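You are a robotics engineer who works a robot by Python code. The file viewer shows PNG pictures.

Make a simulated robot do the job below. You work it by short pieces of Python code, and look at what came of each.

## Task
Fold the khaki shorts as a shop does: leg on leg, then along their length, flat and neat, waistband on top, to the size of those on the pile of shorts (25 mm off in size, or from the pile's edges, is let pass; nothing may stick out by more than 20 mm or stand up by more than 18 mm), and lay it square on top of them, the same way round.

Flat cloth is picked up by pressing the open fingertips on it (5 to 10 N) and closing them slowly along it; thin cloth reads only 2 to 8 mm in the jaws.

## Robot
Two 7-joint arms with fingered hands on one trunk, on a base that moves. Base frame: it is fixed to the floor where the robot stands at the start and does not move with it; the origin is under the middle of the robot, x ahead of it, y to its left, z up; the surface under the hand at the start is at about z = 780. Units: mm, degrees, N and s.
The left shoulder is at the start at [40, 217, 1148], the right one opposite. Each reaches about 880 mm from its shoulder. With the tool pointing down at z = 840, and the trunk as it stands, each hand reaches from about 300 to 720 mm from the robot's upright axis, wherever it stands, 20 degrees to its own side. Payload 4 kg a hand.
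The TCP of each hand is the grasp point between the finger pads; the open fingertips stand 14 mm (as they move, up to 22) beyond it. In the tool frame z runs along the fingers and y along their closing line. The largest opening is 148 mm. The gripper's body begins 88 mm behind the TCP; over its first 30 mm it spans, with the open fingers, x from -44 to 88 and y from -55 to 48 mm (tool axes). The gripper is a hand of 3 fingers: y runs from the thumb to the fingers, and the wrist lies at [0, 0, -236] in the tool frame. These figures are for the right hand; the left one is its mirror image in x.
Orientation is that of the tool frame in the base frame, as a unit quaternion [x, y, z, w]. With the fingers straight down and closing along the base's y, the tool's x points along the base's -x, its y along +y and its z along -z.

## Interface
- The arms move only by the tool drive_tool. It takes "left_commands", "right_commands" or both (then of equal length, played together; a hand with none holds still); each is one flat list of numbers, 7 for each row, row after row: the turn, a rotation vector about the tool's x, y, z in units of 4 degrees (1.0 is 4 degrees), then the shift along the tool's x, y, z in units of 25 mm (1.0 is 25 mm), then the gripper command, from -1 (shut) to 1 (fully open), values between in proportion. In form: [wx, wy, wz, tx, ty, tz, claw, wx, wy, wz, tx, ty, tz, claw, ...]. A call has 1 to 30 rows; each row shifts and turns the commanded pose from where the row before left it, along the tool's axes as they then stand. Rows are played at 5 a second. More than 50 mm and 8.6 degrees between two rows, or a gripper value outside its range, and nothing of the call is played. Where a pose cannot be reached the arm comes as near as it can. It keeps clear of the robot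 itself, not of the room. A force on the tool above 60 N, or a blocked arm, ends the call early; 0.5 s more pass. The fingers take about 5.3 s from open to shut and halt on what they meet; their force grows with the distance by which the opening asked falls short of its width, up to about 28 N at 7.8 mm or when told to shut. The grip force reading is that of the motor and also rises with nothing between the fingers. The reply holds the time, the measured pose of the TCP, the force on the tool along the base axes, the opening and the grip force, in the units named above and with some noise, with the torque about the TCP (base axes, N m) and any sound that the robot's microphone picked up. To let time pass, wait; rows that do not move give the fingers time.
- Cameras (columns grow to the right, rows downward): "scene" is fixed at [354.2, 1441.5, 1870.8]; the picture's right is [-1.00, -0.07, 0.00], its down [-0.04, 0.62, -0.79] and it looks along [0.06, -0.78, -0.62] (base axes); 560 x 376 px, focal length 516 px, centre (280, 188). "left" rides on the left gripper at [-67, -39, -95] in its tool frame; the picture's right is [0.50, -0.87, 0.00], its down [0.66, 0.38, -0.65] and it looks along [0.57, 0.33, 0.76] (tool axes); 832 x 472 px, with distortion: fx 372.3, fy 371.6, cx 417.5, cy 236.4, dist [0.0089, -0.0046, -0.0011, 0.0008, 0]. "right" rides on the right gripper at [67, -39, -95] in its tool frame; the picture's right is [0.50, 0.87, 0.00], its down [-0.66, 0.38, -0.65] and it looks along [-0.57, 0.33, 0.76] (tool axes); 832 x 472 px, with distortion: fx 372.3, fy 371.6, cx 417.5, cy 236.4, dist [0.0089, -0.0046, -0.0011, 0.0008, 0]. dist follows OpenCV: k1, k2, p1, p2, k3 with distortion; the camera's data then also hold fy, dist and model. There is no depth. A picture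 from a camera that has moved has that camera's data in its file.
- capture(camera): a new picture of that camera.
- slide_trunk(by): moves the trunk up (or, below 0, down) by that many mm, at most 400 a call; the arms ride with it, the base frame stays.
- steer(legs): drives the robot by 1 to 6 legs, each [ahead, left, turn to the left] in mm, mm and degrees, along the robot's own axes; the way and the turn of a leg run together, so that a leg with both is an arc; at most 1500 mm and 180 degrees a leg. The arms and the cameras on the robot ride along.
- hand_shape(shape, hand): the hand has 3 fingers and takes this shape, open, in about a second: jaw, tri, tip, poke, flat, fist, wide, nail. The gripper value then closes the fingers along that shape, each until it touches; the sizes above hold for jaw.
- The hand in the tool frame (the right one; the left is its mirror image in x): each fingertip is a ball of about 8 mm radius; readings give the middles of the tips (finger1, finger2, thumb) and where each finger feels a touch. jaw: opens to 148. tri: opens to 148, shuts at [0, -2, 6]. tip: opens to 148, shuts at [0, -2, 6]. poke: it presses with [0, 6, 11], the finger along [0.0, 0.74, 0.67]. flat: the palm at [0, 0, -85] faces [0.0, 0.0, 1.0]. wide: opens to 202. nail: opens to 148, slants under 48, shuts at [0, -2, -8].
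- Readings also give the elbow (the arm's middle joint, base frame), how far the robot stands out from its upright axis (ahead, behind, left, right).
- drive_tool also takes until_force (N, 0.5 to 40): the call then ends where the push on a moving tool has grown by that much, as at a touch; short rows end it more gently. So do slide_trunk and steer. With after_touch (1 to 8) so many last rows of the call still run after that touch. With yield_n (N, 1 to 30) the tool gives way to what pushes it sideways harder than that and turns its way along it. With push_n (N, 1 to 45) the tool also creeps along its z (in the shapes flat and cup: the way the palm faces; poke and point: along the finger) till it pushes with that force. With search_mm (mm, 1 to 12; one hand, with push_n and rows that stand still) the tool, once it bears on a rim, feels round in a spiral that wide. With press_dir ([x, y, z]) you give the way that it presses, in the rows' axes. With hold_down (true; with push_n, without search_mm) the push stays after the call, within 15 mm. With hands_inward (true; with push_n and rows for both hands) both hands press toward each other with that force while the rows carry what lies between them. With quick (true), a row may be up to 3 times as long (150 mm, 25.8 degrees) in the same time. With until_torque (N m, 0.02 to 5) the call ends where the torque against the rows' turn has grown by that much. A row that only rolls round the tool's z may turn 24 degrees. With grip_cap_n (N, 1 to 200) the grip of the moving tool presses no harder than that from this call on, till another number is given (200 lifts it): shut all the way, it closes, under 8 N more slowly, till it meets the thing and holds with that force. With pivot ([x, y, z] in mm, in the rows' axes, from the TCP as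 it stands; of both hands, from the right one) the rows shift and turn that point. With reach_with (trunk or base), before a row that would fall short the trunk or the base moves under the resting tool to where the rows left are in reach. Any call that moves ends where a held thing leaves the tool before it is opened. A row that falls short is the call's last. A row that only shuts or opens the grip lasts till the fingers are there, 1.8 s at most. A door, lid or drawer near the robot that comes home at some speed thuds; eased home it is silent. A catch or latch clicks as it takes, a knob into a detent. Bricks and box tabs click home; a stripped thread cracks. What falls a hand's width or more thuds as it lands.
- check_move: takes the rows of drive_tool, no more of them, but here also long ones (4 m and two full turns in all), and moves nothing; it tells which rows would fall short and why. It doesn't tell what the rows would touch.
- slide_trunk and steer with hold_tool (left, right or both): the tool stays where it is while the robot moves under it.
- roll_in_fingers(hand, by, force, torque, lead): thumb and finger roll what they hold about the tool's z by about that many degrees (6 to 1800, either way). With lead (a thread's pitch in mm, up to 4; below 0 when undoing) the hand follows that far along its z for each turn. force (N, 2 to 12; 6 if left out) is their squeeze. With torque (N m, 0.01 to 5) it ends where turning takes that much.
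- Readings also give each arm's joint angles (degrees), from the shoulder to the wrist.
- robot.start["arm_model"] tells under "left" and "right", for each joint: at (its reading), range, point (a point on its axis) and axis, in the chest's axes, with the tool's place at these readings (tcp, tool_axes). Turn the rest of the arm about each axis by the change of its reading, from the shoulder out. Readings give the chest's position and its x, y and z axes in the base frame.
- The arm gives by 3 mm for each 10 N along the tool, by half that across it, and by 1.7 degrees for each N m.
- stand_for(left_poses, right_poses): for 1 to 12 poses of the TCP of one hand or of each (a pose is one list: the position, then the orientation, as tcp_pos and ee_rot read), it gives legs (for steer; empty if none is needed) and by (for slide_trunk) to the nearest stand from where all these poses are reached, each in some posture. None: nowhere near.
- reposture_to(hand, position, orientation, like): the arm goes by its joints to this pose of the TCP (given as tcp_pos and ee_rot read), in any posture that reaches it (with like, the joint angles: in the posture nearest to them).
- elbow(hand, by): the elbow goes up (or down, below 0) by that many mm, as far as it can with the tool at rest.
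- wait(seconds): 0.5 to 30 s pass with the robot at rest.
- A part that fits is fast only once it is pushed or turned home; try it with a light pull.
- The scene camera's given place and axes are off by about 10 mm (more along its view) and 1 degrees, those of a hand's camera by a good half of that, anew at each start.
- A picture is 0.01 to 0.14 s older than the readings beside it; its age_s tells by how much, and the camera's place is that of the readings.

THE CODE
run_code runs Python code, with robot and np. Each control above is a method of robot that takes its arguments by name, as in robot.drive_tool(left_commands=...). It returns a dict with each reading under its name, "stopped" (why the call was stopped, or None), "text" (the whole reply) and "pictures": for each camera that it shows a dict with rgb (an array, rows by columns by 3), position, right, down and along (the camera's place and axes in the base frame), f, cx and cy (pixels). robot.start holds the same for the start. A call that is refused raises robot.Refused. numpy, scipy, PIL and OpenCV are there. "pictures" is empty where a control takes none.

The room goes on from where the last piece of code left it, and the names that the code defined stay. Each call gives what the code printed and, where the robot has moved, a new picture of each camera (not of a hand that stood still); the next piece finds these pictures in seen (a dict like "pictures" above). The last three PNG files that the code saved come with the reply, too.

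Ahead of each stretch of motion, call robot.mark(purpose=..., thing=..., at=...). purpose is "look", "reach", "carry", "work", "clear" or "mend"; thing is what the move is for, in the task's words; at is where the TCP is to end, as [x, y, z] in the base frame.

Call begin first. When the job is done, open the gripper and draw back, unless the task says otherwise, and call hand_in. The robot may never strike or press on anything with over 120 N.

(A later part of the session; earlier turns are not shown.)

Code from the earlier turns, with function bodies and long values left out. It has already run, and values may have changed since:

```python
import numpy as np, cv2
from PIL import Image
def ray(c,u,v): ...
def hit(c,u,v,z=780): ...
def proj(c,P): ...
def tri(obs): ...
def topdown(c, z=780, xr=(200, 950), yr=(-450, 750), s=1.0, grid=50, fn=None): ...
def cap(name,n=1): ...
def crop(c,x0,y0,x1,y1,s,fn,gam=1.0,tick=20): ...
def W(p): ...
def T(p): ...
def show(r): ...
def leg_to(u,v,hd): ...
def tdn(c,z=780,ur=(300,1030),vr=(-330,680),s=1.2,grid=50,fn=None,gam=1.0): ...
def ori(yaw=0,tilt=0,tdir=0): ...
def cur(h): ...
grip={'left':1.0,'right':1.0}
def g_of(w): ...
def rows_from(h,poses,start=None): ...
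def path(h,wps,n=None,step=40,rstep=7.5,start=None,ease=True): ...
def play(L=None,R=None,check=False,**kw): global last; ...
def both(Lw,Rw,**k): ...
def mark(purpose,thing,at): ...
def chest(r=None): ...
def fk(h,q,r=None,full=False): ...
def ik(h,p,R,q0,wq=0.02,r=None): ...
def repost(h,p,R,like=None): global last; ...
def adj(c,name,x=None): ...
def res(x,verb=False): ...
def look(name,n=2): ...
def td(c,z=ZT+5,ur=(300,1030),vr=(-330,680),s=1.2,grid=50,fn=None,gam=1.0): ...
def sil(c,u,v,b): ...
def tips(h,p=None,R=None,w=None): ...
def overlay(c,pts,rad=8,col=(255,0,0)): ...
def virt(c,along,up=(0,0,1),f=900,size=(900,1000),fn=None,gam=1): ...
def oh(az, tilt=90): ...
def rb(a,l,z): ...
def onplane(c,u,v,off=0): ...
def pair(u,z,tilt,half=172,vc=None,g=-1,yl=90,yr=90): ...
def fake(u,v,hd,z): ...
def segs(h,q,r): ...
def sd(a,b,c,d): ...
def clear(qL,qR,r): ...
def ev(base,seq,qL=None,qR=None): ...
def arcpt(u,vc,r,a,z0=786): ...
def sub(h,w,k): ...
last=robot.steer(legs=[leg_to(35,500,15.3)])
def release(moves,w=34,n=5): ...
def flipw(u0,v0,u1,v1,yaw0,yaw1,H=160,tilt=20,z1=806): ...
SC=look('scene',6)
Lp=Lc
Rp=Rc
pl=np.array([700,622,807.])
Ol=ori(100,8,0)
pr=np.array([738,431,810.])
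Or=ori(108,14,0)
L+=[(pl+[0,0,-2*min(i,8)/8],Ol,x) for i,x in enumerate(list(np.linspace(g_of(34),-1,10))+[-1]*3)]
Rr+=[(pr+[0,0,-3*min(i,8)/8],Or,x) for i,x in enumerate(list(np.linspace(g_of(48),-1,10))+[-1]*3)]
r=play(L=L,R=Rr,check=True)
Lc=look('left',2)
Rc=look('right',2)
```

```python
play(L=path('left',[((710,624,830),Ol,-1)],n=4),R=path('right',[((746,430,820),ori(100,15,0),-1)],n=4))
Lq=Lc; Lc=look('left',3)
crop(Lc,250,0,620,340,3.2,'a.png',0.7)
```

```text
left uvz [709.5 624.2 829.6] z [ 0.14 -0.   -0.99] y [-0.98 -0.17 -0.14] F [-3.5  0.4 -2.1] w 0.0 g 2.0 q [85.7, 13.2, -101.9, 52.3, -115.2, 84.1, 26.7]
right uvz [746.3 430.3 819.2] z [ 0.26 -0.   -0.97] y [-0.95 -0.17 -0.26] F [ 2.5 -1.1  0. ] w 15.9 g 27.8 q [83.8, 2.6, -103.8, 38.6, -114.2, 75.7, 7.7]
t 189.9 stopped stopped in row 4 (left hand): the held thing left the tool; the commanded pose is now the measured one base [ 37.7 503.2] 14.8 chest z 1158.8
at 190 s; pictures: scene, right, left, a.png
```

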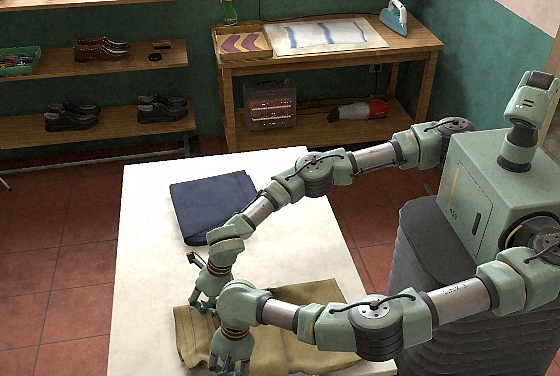

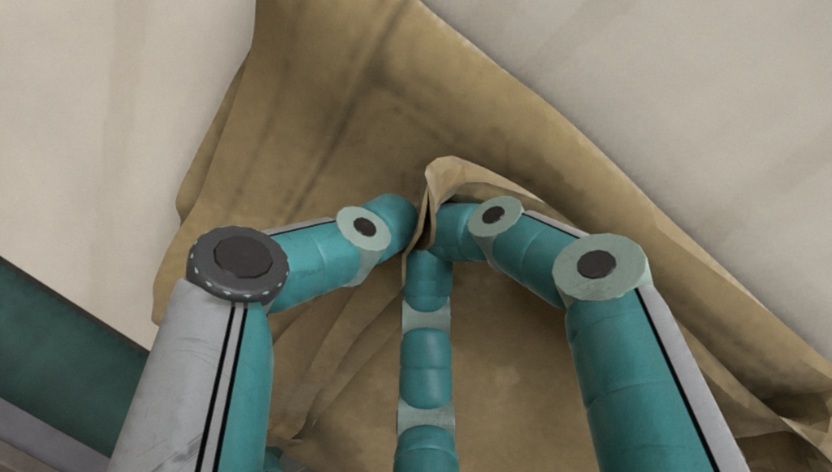

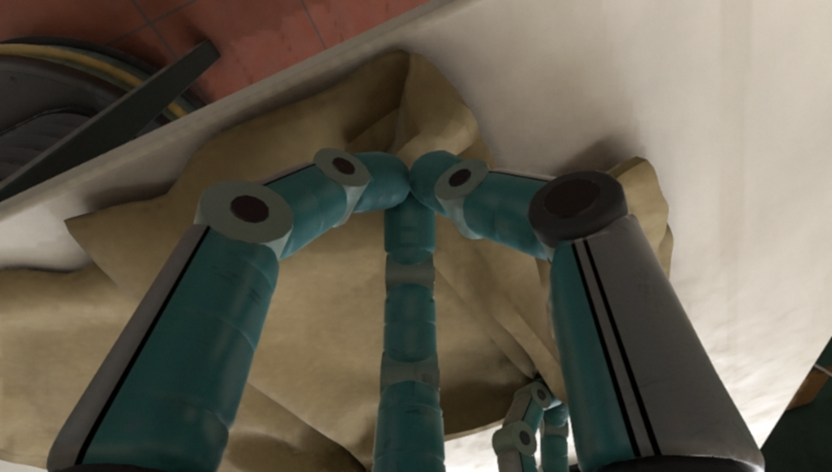

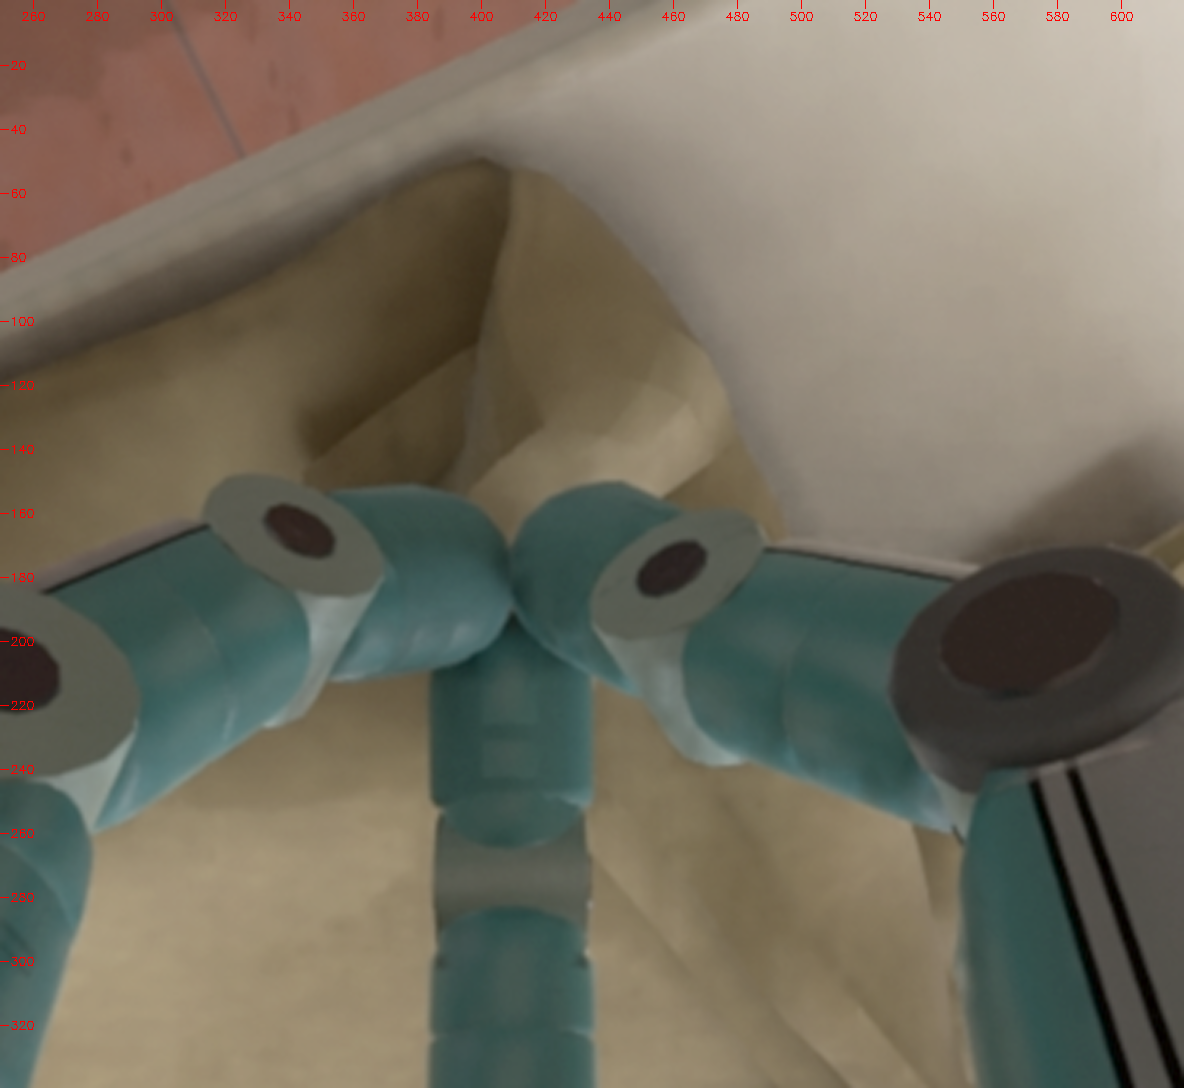

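```python
grip['left']=-1
play(L=path('left',[((694,626,836),Ol,g_of(50))],n=10))
Lc=look('left',4)
crop(Lc,280,0,560,260,4.4,'a.png',0.65)
td(Lc,z=797,vr=(560,690),ur=(640,780),s=7,grid=10,fn='b.png',gam=.7)
```

```text
left uvz [693.9 626.6 835.6] z [ 0.14  0.   -0.99] y [-0.97 -0.18 -0.14] F [-2.8  0.1 -1.7] w 50.2 g 0.1 q [86.8, 16.4, -102.2, 60.1, -116.6, 84.5, 31.4]
right uvz [746.1 430.3 819.2] z [ 0.26 -0.   -0.96] y [-0.95 -0.18 -0.26] F [ 2.2 -1.7  0.8] w 15.9 g 28.3 q [83.8, 2.7, -103.9, 38.9, -114.3, 75.7, 7.9]
t 192.7 stopped None base [ 37.7 503.2] 14.8 chest z 1158.8
at 193 s; pictures: scene, left, a.png, b.png
```

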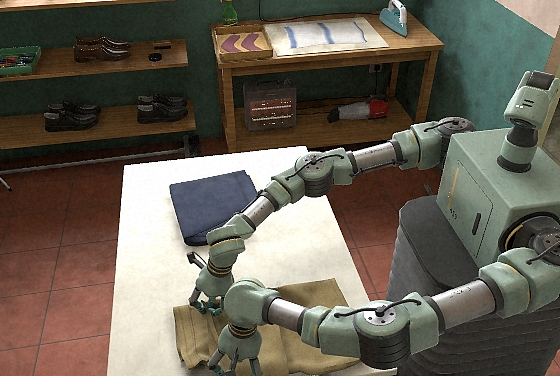

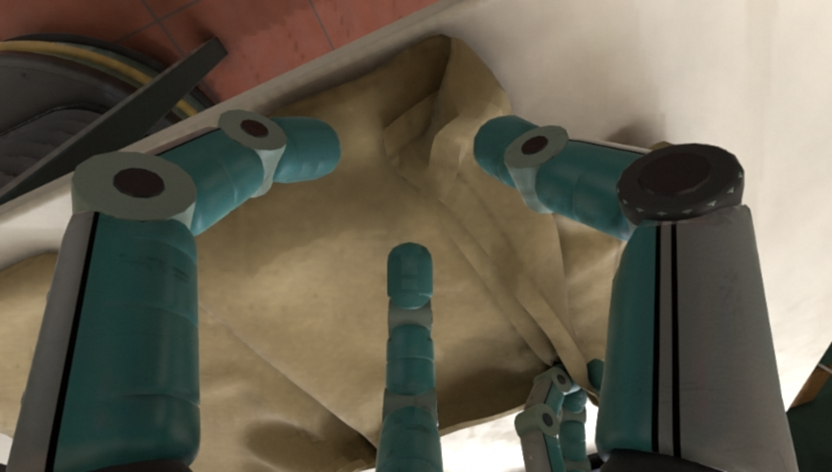

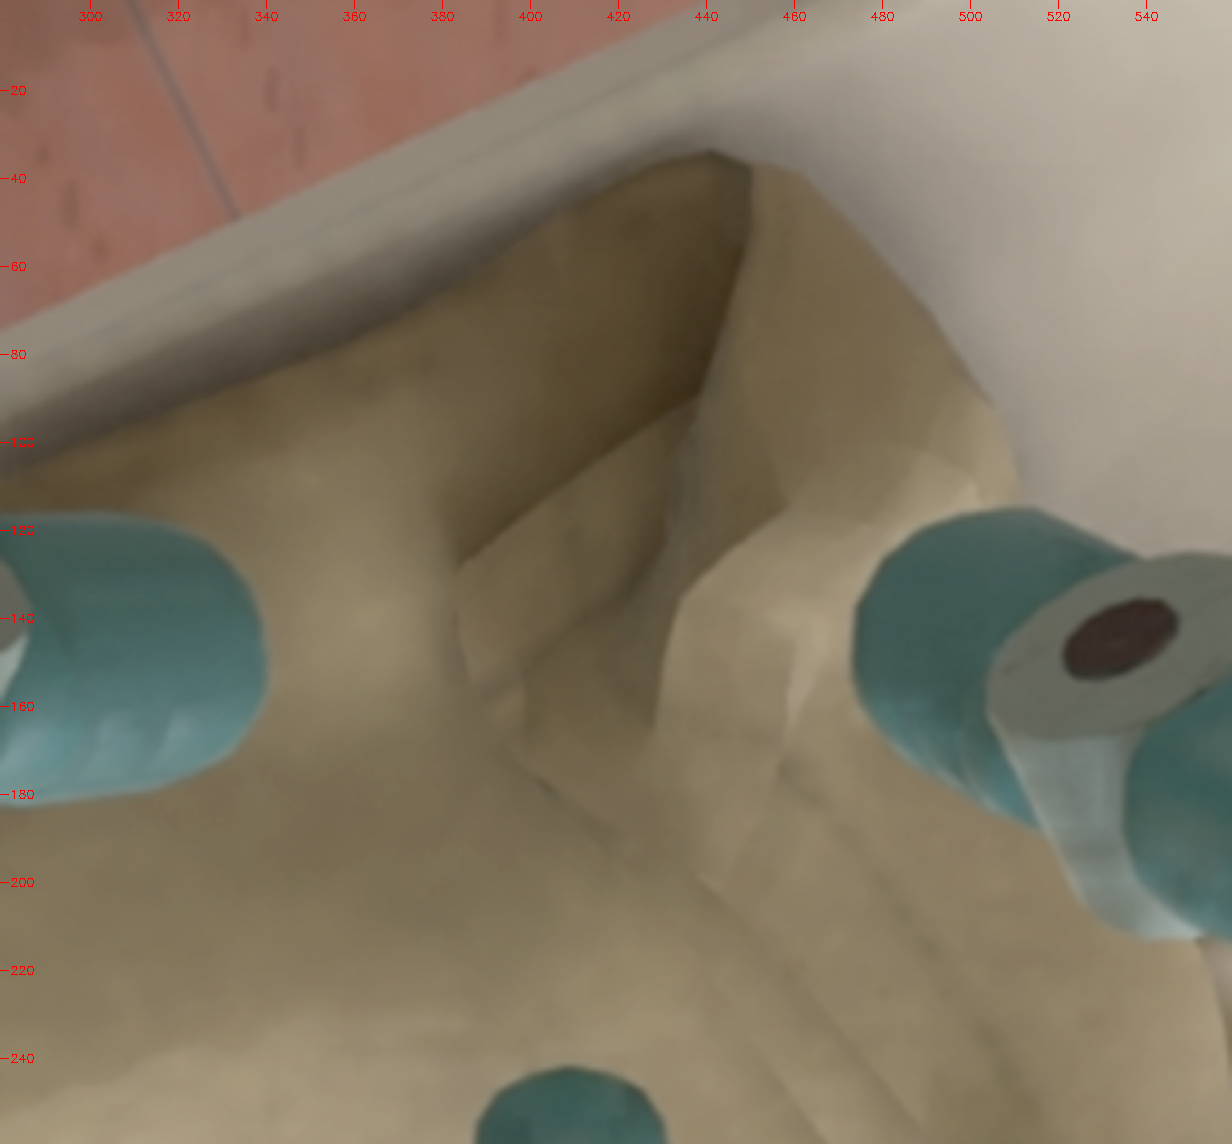

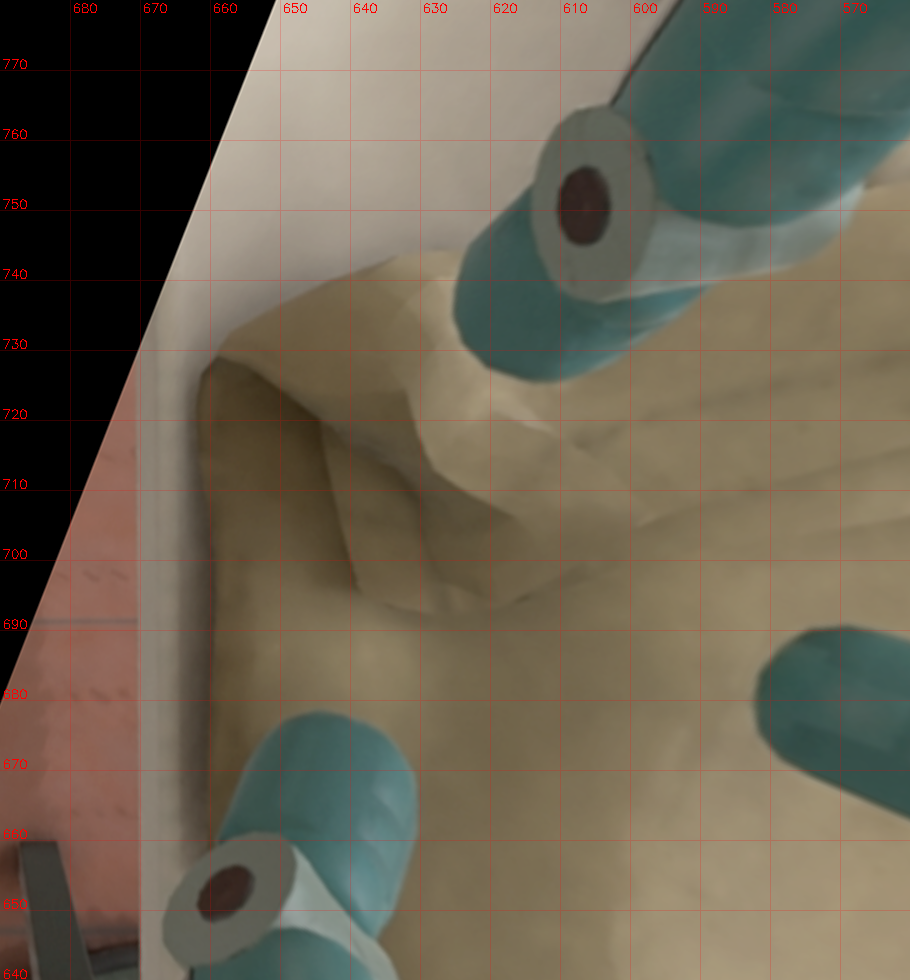

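```python
mark('mend','hem of the top leg',(798,624,812))
Os=ori(92,32,0); g=g_of(40)
L=path('left',[((682,620,835),Os,g),((684,620,812),Os,g)],n=8)
grip['left']=g
L+=path('left',[((745,622,811),Os,g),((798,624,809),Os,g)],n=12,start=L[-1][:2])
Rr=path('right',[((752,428,808),ori(96,20,0),-1)],n=8)
r=play(L=L,R=Rr,check=True)
if 'every row' in r['text']: play(L=L,R=Rr)
Lc=look('left',3); SC=look('scene',3)
td(Lc,z=792,vr=(480,700),ur=(540,860),s=3,grid=20,fn='b.png',gam=.8)
```

```text
every row is in reach
left fingertips at the last pose, as now bent (base frame): [[592.0, 832.0, 795.0], [607.0, 779.0, 796.0], [639.0, 818.0, 822.0]]
right fingertips at the last pose, as now bent (base frame): [[613.0, 602.0, 806.0], [610.0, 611.0, 806.0], [625.0, 612.0, 809.0]]
left uvz [797.8 623.6 808.4] z [ 0.53 -0.01 -0.85] y [-0.85 -0.03 -0.53] F [-3.9  0.1 -2.9] w 38.6 g 0.0 q [79.5, 11.9, -99.8, 48.4, -130.4, 58.8, 35.8]
right uvz [751.6 427.5 808.2] z [ 0.34  0.   -0.94] y [-0.93 -0.1  -0.34] F [ 1.9 -0.4  1.4] w 15.9 g 27.4 q [82.7, 5.7, -103.9, 45.7, -118.9, 69.7, 20.4]
t 197.2 stopped None base [ 37.7 503.2] 14.8 chest z 1158.8
at 197 s; pictures: scene, right, left, b.png
```

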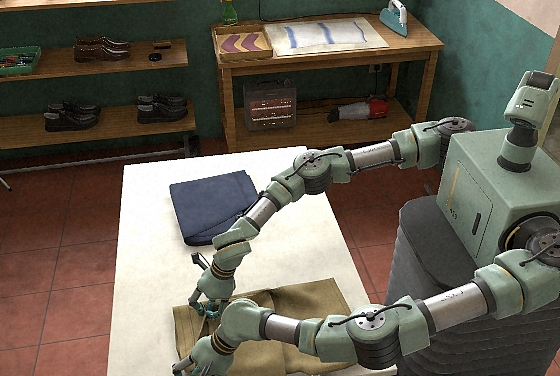

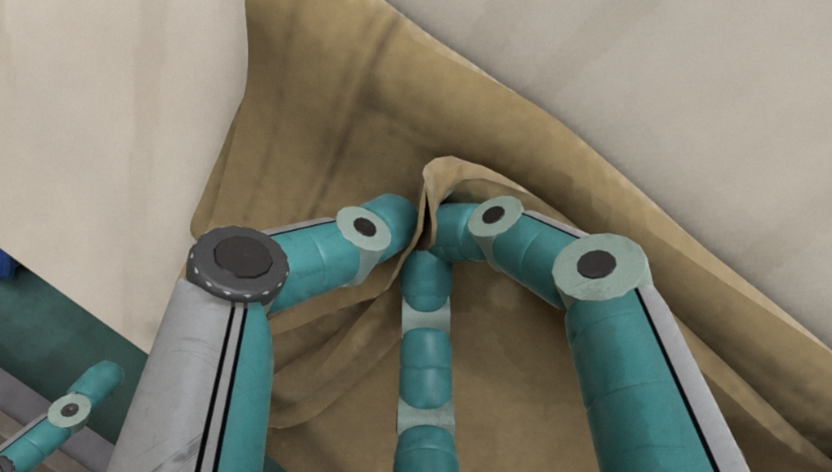

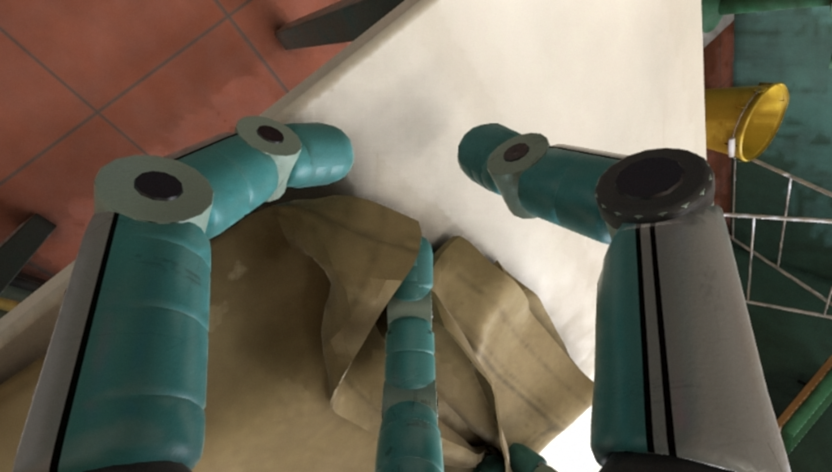

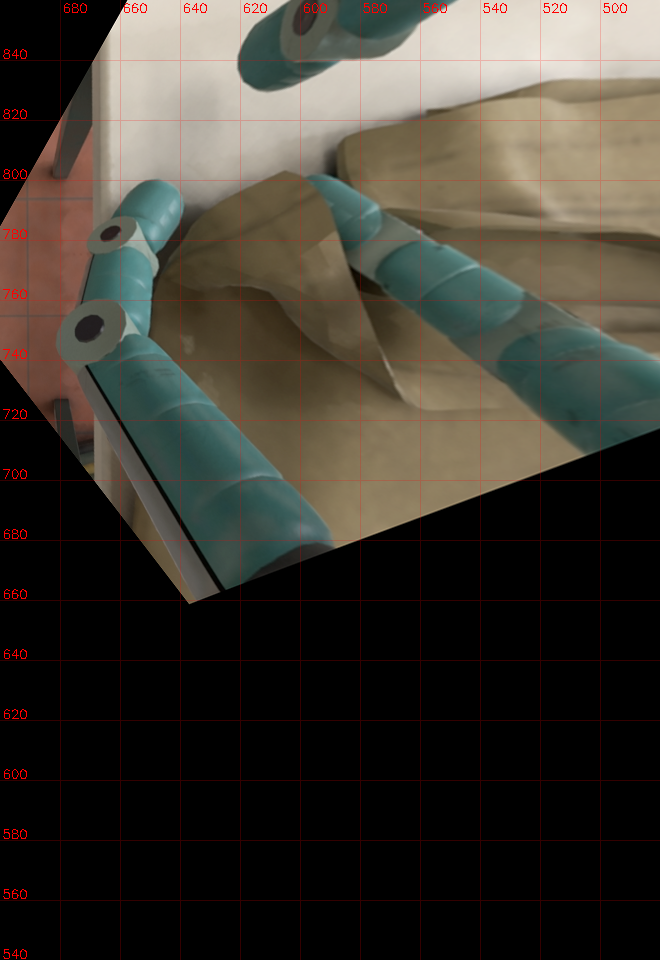

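```python
Lq=Lc
play(L=path('left',[((795,622,835),Os,g_of(46)),((775,620,862),ori(92,24,0),g_of(50))],n=6))
Lc=look('left',4)
Image.fromarray(np.hstack([crop(Lq,260,160,520,472,2.8,None,0.65),crop(Lc,280,60,540,372,2.8,None,0.65)])).save('a.png')
td(Lc,z=797,vr=(440,690),ur=(640,860),s=4,grid=20,fn='b.png',gam=.7)
```

```text
left uvz [775.3 619.4 863. ] z [ 0.41  0.01 -0.91] y [-0.91 -0.04 -0.41] F [-3.2 -0.4 -2.9] w 47.8 g 0.0 q [86.6, 12.6, -100.5, 51.8, -123.3, 72.0, 27.9]
right uvz [751.7 427.5 808.1] z [ 0.34  0.   -0.94] y [-0.93 -0.1  -0.34] F [ 1.7 -1.1  1.4] w 15.9 g 27.5 q [82.7, 5.7, -103.9, 45.7, -118.9, 69.7, 20.4]
t 198.8 stopped None base [ 37.7 503.2] 14.8 chest z 1158.8
at 199 s; pictures: scene, left, a.png, b.png
```

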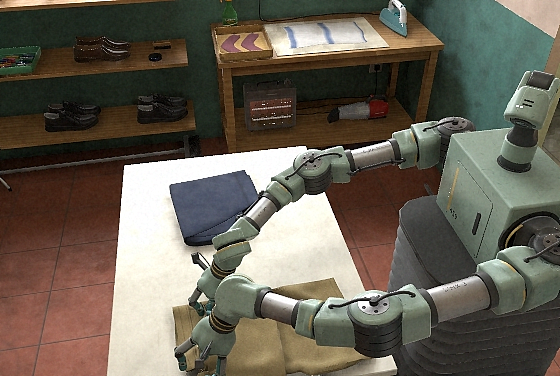

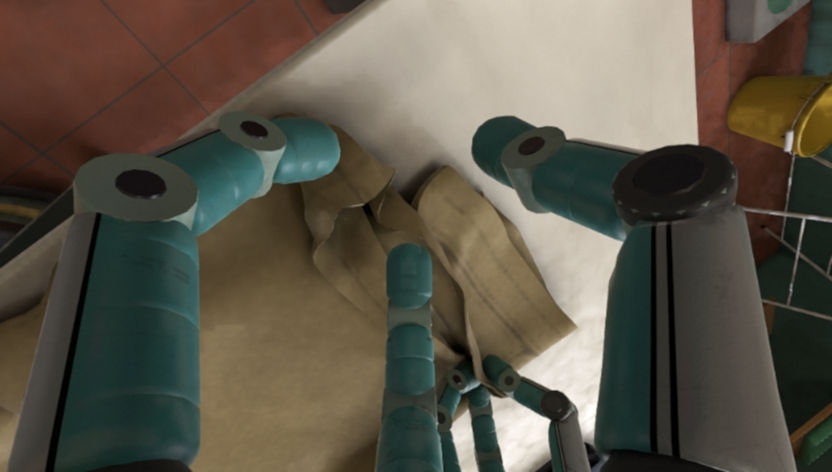

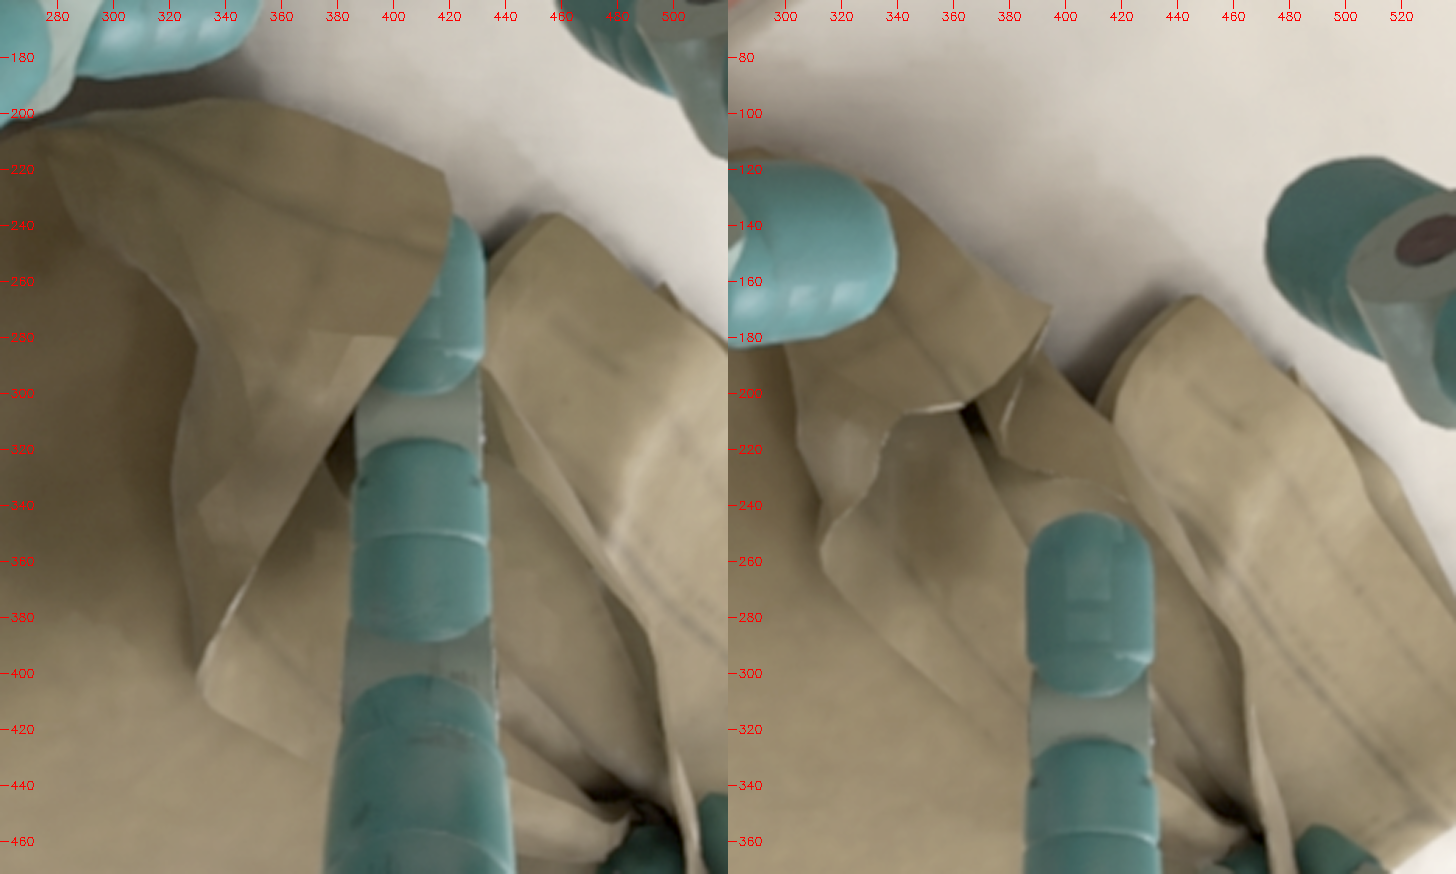

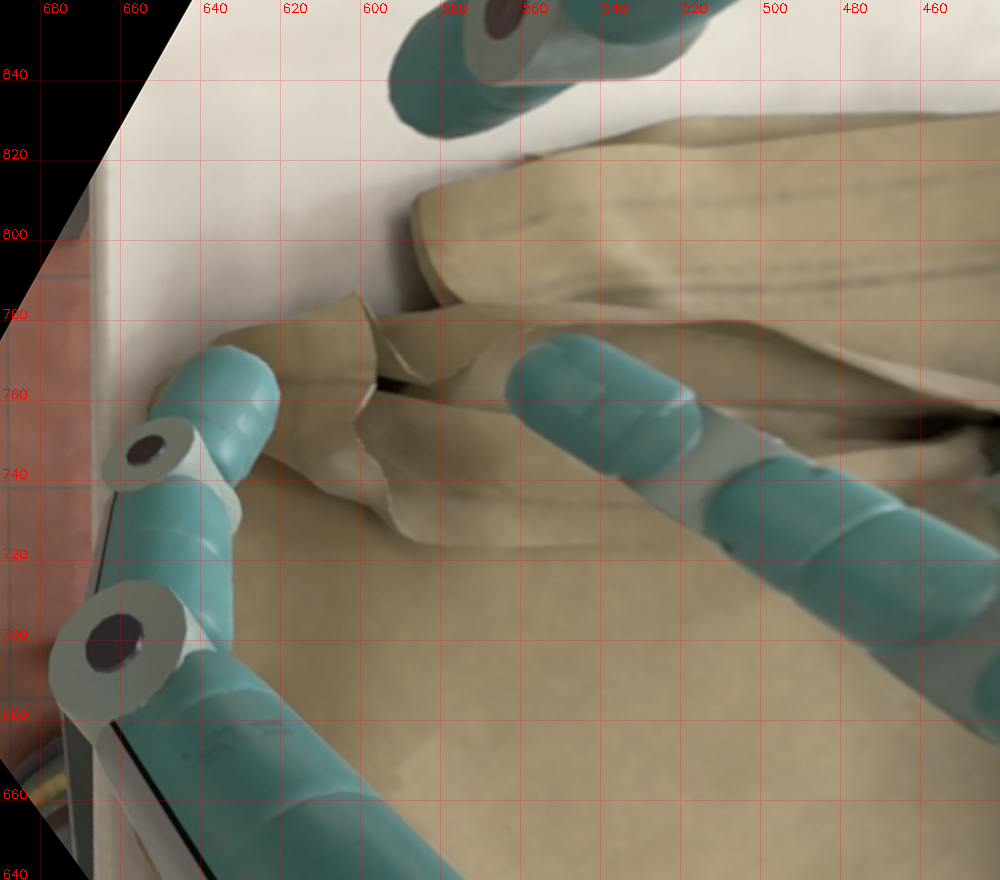

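```python
Lq=Lc
mark('mend','outer hem corner of the top leg',(765,612,848))
Ol=ori(135,20,-8)
L=path('left',[((762,612,850),Ol,g_of(46))],n=7)
r=play(L=L,check=True)
if 'every row' in r['text']: play(L=L)
Lc=look('left',4)
Image.fromarray(np.hstack([crop(Lq,290,100,460,300,4,None,0.65,10),crop(Lc,330,60,500,260,4,None,0.65,10)])).save('a.png')
```

```text
every row is in reach
left fingertips at the last pose, as now bent (base frame): [[549.0, 788.0, 833.0], [595.0, 760.0, 849.0], [594.0, 816.0, 851.0]]
left uvz [762.3 612.2 849.9] z [ 0.34 -0.05 -0.94] y [-0.67 -0.71 -0.21] F [-3.3  0.3 -2.5] w 45.6 g 0.0 q [83.4, 12.7, -93.8, 50.1, -124.1, 76.0, 65.1]
right uvz [751.6 427.5 808.2] z [ 0.34  0.   -0.94] y [-0.93 -0.1  -0.34] F [ 2.1 -1.1  1.2] w 15.9 g 27.7 q [82.7, 5.7, -103.9, 45.7, -118.9, 69.7, 20.4]
t 200.8 stopped None base [ 37.7 503.2] 14.8 chest z 1158.8
at 201 s; pictures: scene, left, a.png
```

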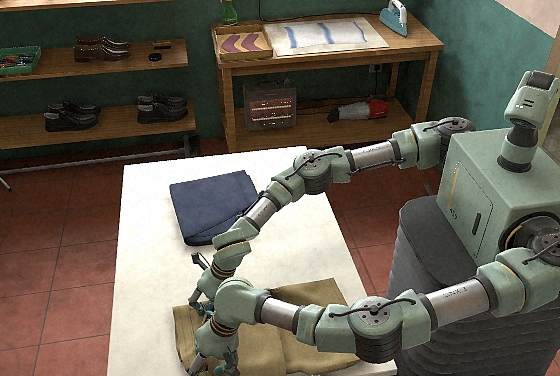

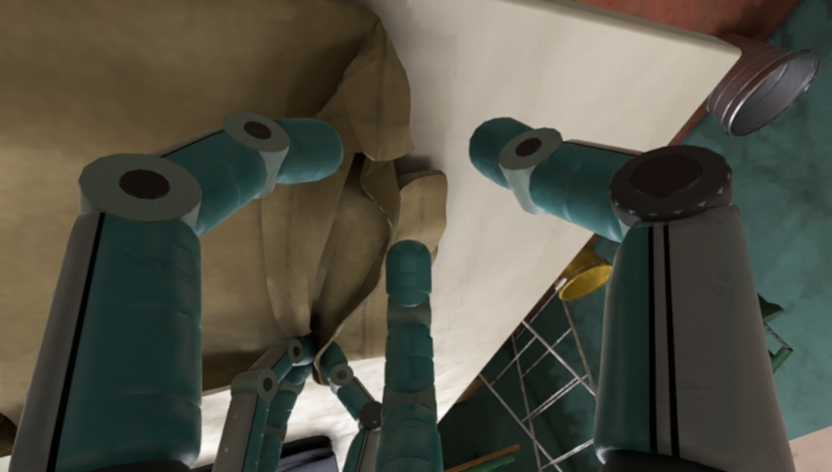

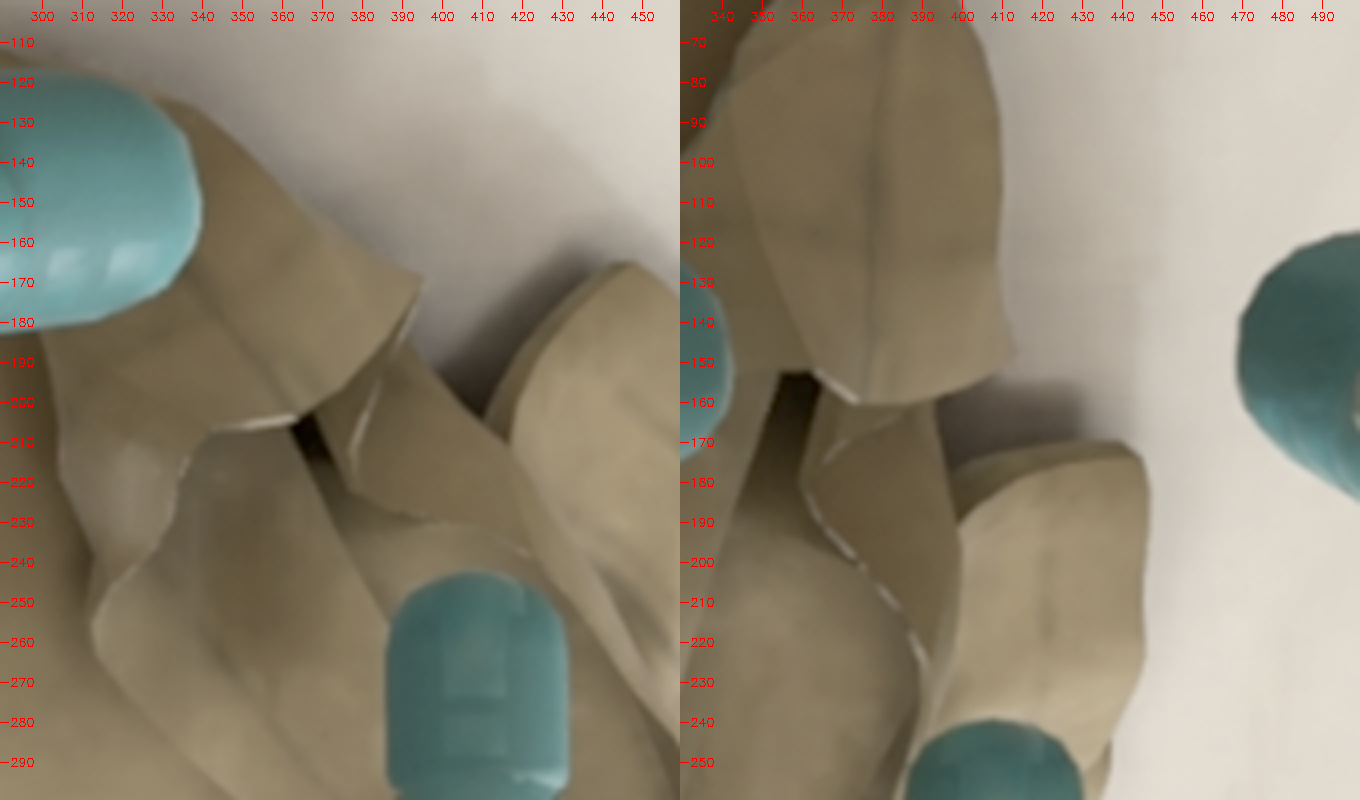

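```python
print('seam end',tri([(Lc,375,160),(Lq,363,204)]))
print('far cnr',tri([(Lc,413,148),(Lq,394,169)]))
print('near',tri([(Lc,363,152),(Lq,343,207)]))
print('low',tri([(Lc,360,181),(Lq,377,222)]))
print('crease',hit(Lc,380,15,785), hit(Lc,380,15,795))
print(tips('left',(764,604,812),Ol,40).round(1))
```

```text
seam end (array([764.57133008, 604.0312148 , 811.20771838]), [0.2571122741335432, 0.25711227413376553])
far cnr (array([786.62552577, 602.39684541, 798.31977395]), [0.12339120616394658, 0.12339120616412805])
near (array([757.05454283, 611.25361267, 816.40656243]), [0.21634082528413226, 0.21634082528394902])
low (array([763.92662968, 585.42696052, 800.97129899]), [0.11145059091031036, 0.11145059091038932])
crease [764.8179995  649.51001967 785.        ] [761.45873119 652.26050841 795.        ]
[[741.  610.6 797. ]
 [772.5 577.1 810.1]
 [784.6 623.4 812. ]]
at 201 s; pictures: none, as the robot has not moved
```

```python
Ol=ori(108,20,-8); pl=np.array([767,613,807.])
mark('mend','outer hem corner of the top leg',pl)
L=path('left',[(pl+[0,0,22],Ol,g_of(42)),(pl,Ol,g_of(42))],n=7)
L+=[(pl+[0,0,-5*min(i,7)/7],Ol,x) for i,x in enumerate(list(np.linspace(g_of(42),-1,10))+[-1]*3)]
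r=play(L=L,check=True)
if 'every row' in r['text']: play(L=L); print(last['left_fingertips'])
Lc=look('left',3); crop(Lc,280,40,560,320,4,'a.png',0.65)
```

```text
every row is in reach
left fingertips at the last pose, as now bent (base frame): [[557.0, 806.0, 787.0], [586.0, 759.0, 795.0], [608.0, 807.0, 805.0]]
left uvz [767.  613.  801.7] z [ 0.34 -0.05 -0.94] y [-0.9  -0.32 -0.31] F [-3.4  0.2 -2.3] w 10.8 g 27.5 q [79.5, 9.6, -95.9, 42.2, -120.3, 69.3, 36.6]
right uvz [751.7 427.5 808.2] z [ 0.34  0.   -0.94] y [-0.93 -0.1  -0.34] F [ 2.  -1.1  1.6] w 15.9 g 28.3 q [82.7, 5.7, -103.9, 45.7, -118.9, 69.7, 20.4]
t 207.2 stopped None base [ 37.7 503.2] 14.8 chest z 1158.8
[[-4.9, 2.7, 1.9], [5.8, 2.2, 2.4], [0.6, -7.0, 3.2]]
at 207 s; pictures: scene, left, a.png
```

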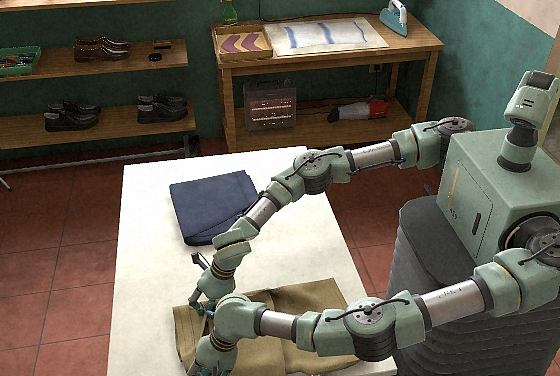

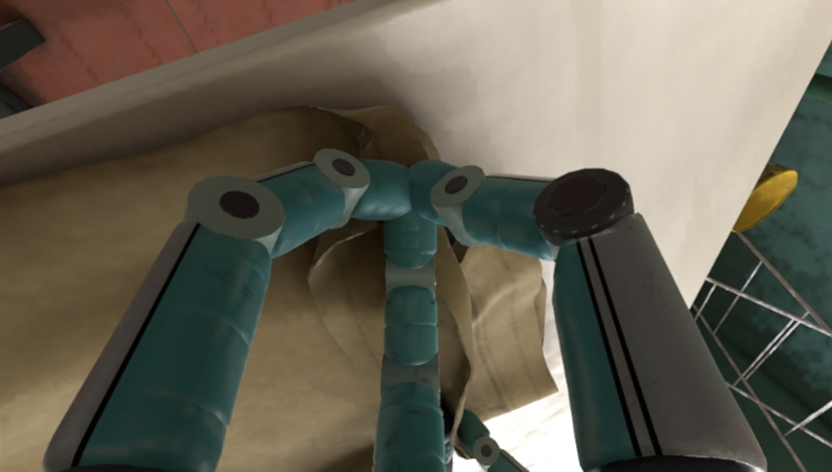

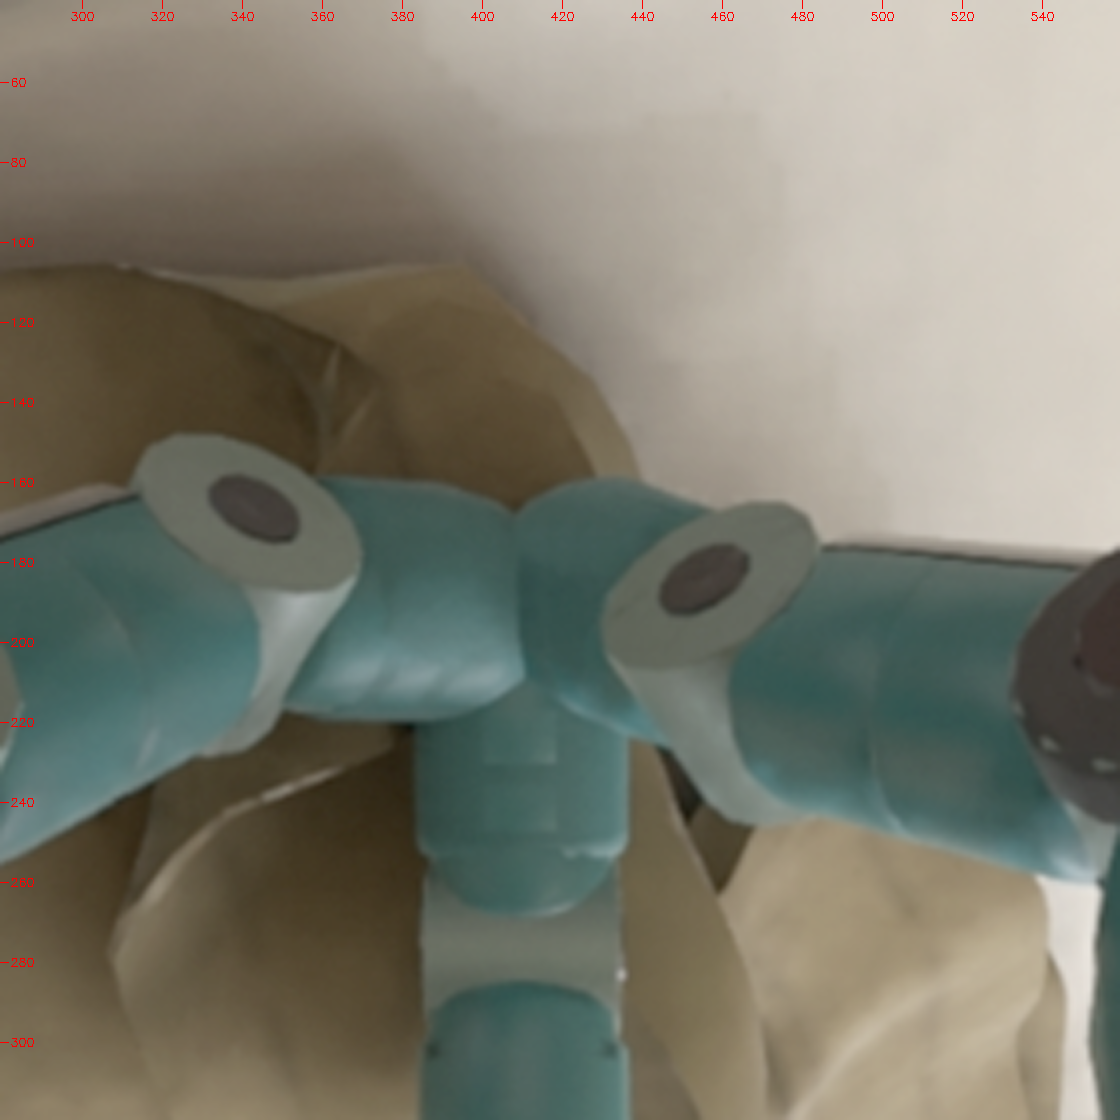

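```python
mark('mend','outer hem corner of the top leg',(802,652,800))
Ol2=ori(108,28,-4)
L=path('left',[((780,630,801),ori(108,23,-6),-1),((800,652,800),Ol2,-1)],n=10)
r=play(L=L,check=True)
if 'every row' in r['text']: play(L=L); print(last['left_fingertips'])
Lc=look('left',3); crop(Lc,200,100,620,472,3,'a.png',0.65)
```

```text
every row is in reach
left fingertips at the last pose, as now bent (base frame): [[601.0, 840.0, 797.0], [606.0, 831.0, 798.0], [610.0, 841.0, 801.0]]
left uvz [778.7 628.8 800.7] z [ 0.38 -0.04 -0.92] y [-0.88 -0.32 -0.35] F [-3.5  0.  -1.9] w 0.0 g 0.0 q [79.0, 10.8, -95.9, 42.1, -121.5, 66.2, 37.2]
right uvz [751.6 427.5 808.2] z [ 0.34  0.   -0.94] y [-0.93 -0.1  -0.34] F [ 2.1 -1.2  1.4] w 15.9 g 27.5 q [82.7, 5.7, -103.9, 45.7, -118.9, 69.7, 20.4]
t 208.3 stopped stopped in row 5 (left hand): the held thing left the tool; the commanded pose is now the measured one base [ 37.7 503.2] 14.8 chest z 1158.8
[[-7.3, 4.1, 5.9], [7.2, 3.3, 6.9], [0.1, -9.0, 5.4]]
at 209 s; pictures: scene, left, a.png
```

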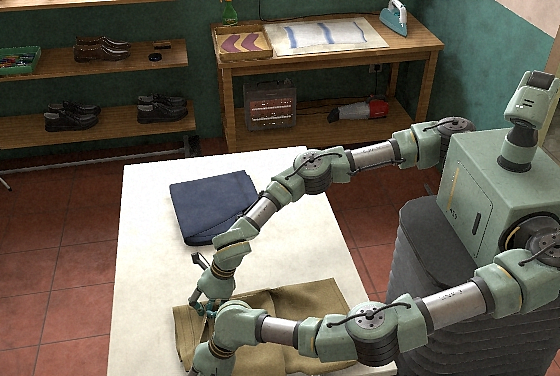

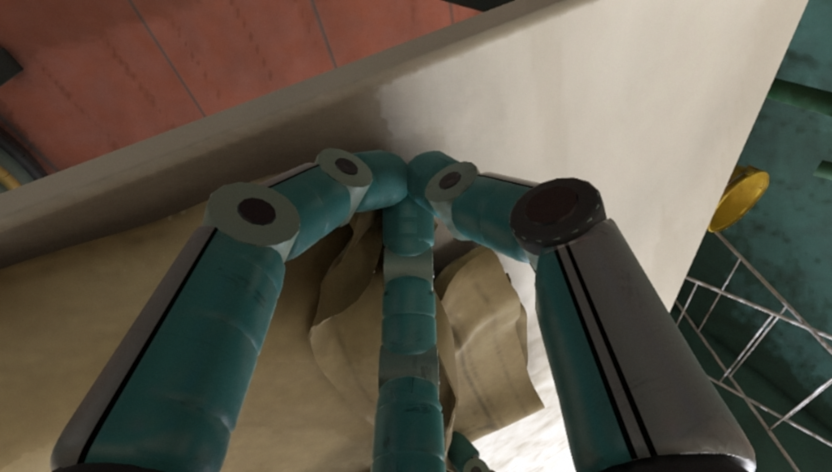

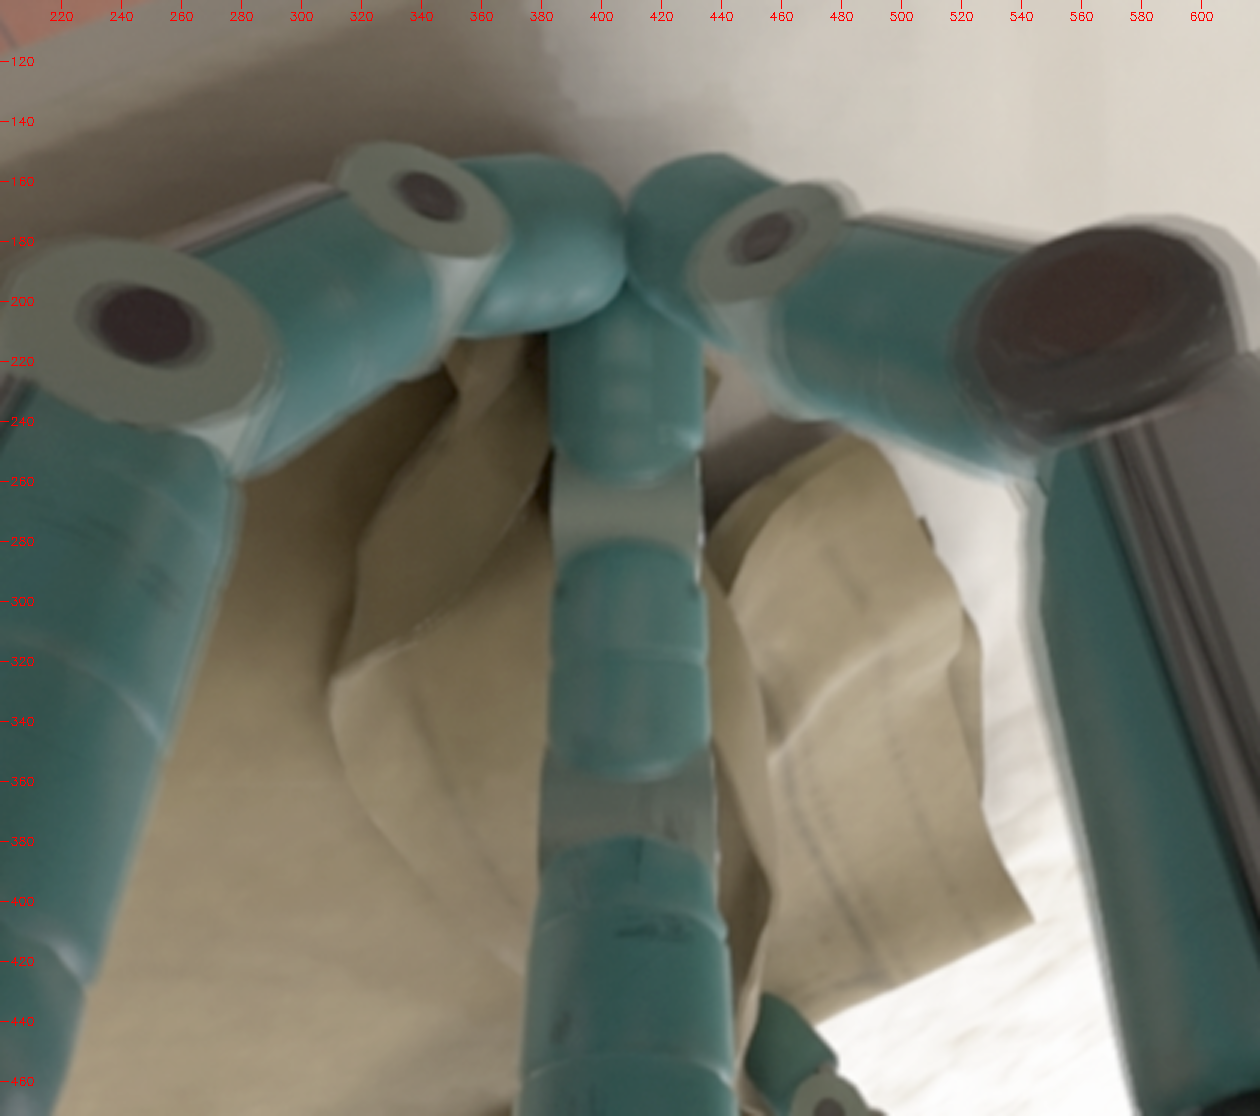

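```python
grip['left']=-1
def tcp_for(h,idx,tip,R,w):
    t=tips(h,(0,0,0),R,w)[idx]; return np.array(tip,float)-t
Oh=ori(95,26,0); wh=90
print(tips('left',(0,0,0),Oh,wh).round(1))
p_h=tcp_for('left',1,(765,572,835),Oh,wh); print(p_h)
mark('mend','outer hem corner of the top leg',p_h)
L=path('left',[((779,629,835),Oh,g_of(25)),(p_h,Oh,g_of(wh))],n=16)
r=play(L=L,check=True)
if 'every row' in r['text']: play(L=L); print(tips('left').round(1))
Lq=Lc; Lc=look('left',4); crop(Lc,220,20,580,340,3.4,'a.png',0.65)
td(Lc,z=802,vr=(440,690),ur=(640,860),s=4,grid=20,fn='b.png',gam=.7)
```

```text
[[-24.2  42.7 -18.5]
 [-17.2 -47.2 -15. ]
 [ 49.3   4.5  17.4]]
[782.15989391 619.2173172  850.04505112]
every row is in reach
left fingertips at the last pose, as now bent (base frame): [[593.0, 806.0, 841.0], [597.0, 794.0, 841.0], [604.0, 804.0, 846.0]]
left uvz [781.7 618.8 850. ] z [ 0.44  0.   -0.9 ] y [-0.89 -0.09 -0.44] F [-3.1 -0.1 -3.8] w 89.4 g 0.2 q [84.9, 12.4, -100.2, 51.3, -125.4, 68.8, 33.3]
right uvz [751.7 427.5 808.1] z [ 0.34  0.   -0.94] y [-0.93 -0.1  -0.34] F [ 2.2 -0.7  1.8] w 15.9 g 28.1 q [82.7, 5.7, -103.9, 45.7, -118.9, 69.7, 20.4]
t 212.8 stopped None base [ 37.7 503.2] 14.8 chest z 1158.8
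[[757.7 661.6 831.8]
 [765.1 571.7 834.6]
 [830.4 624.1 867.5]]
at 213 s; pictures: scene, left, a.png, b.png
```

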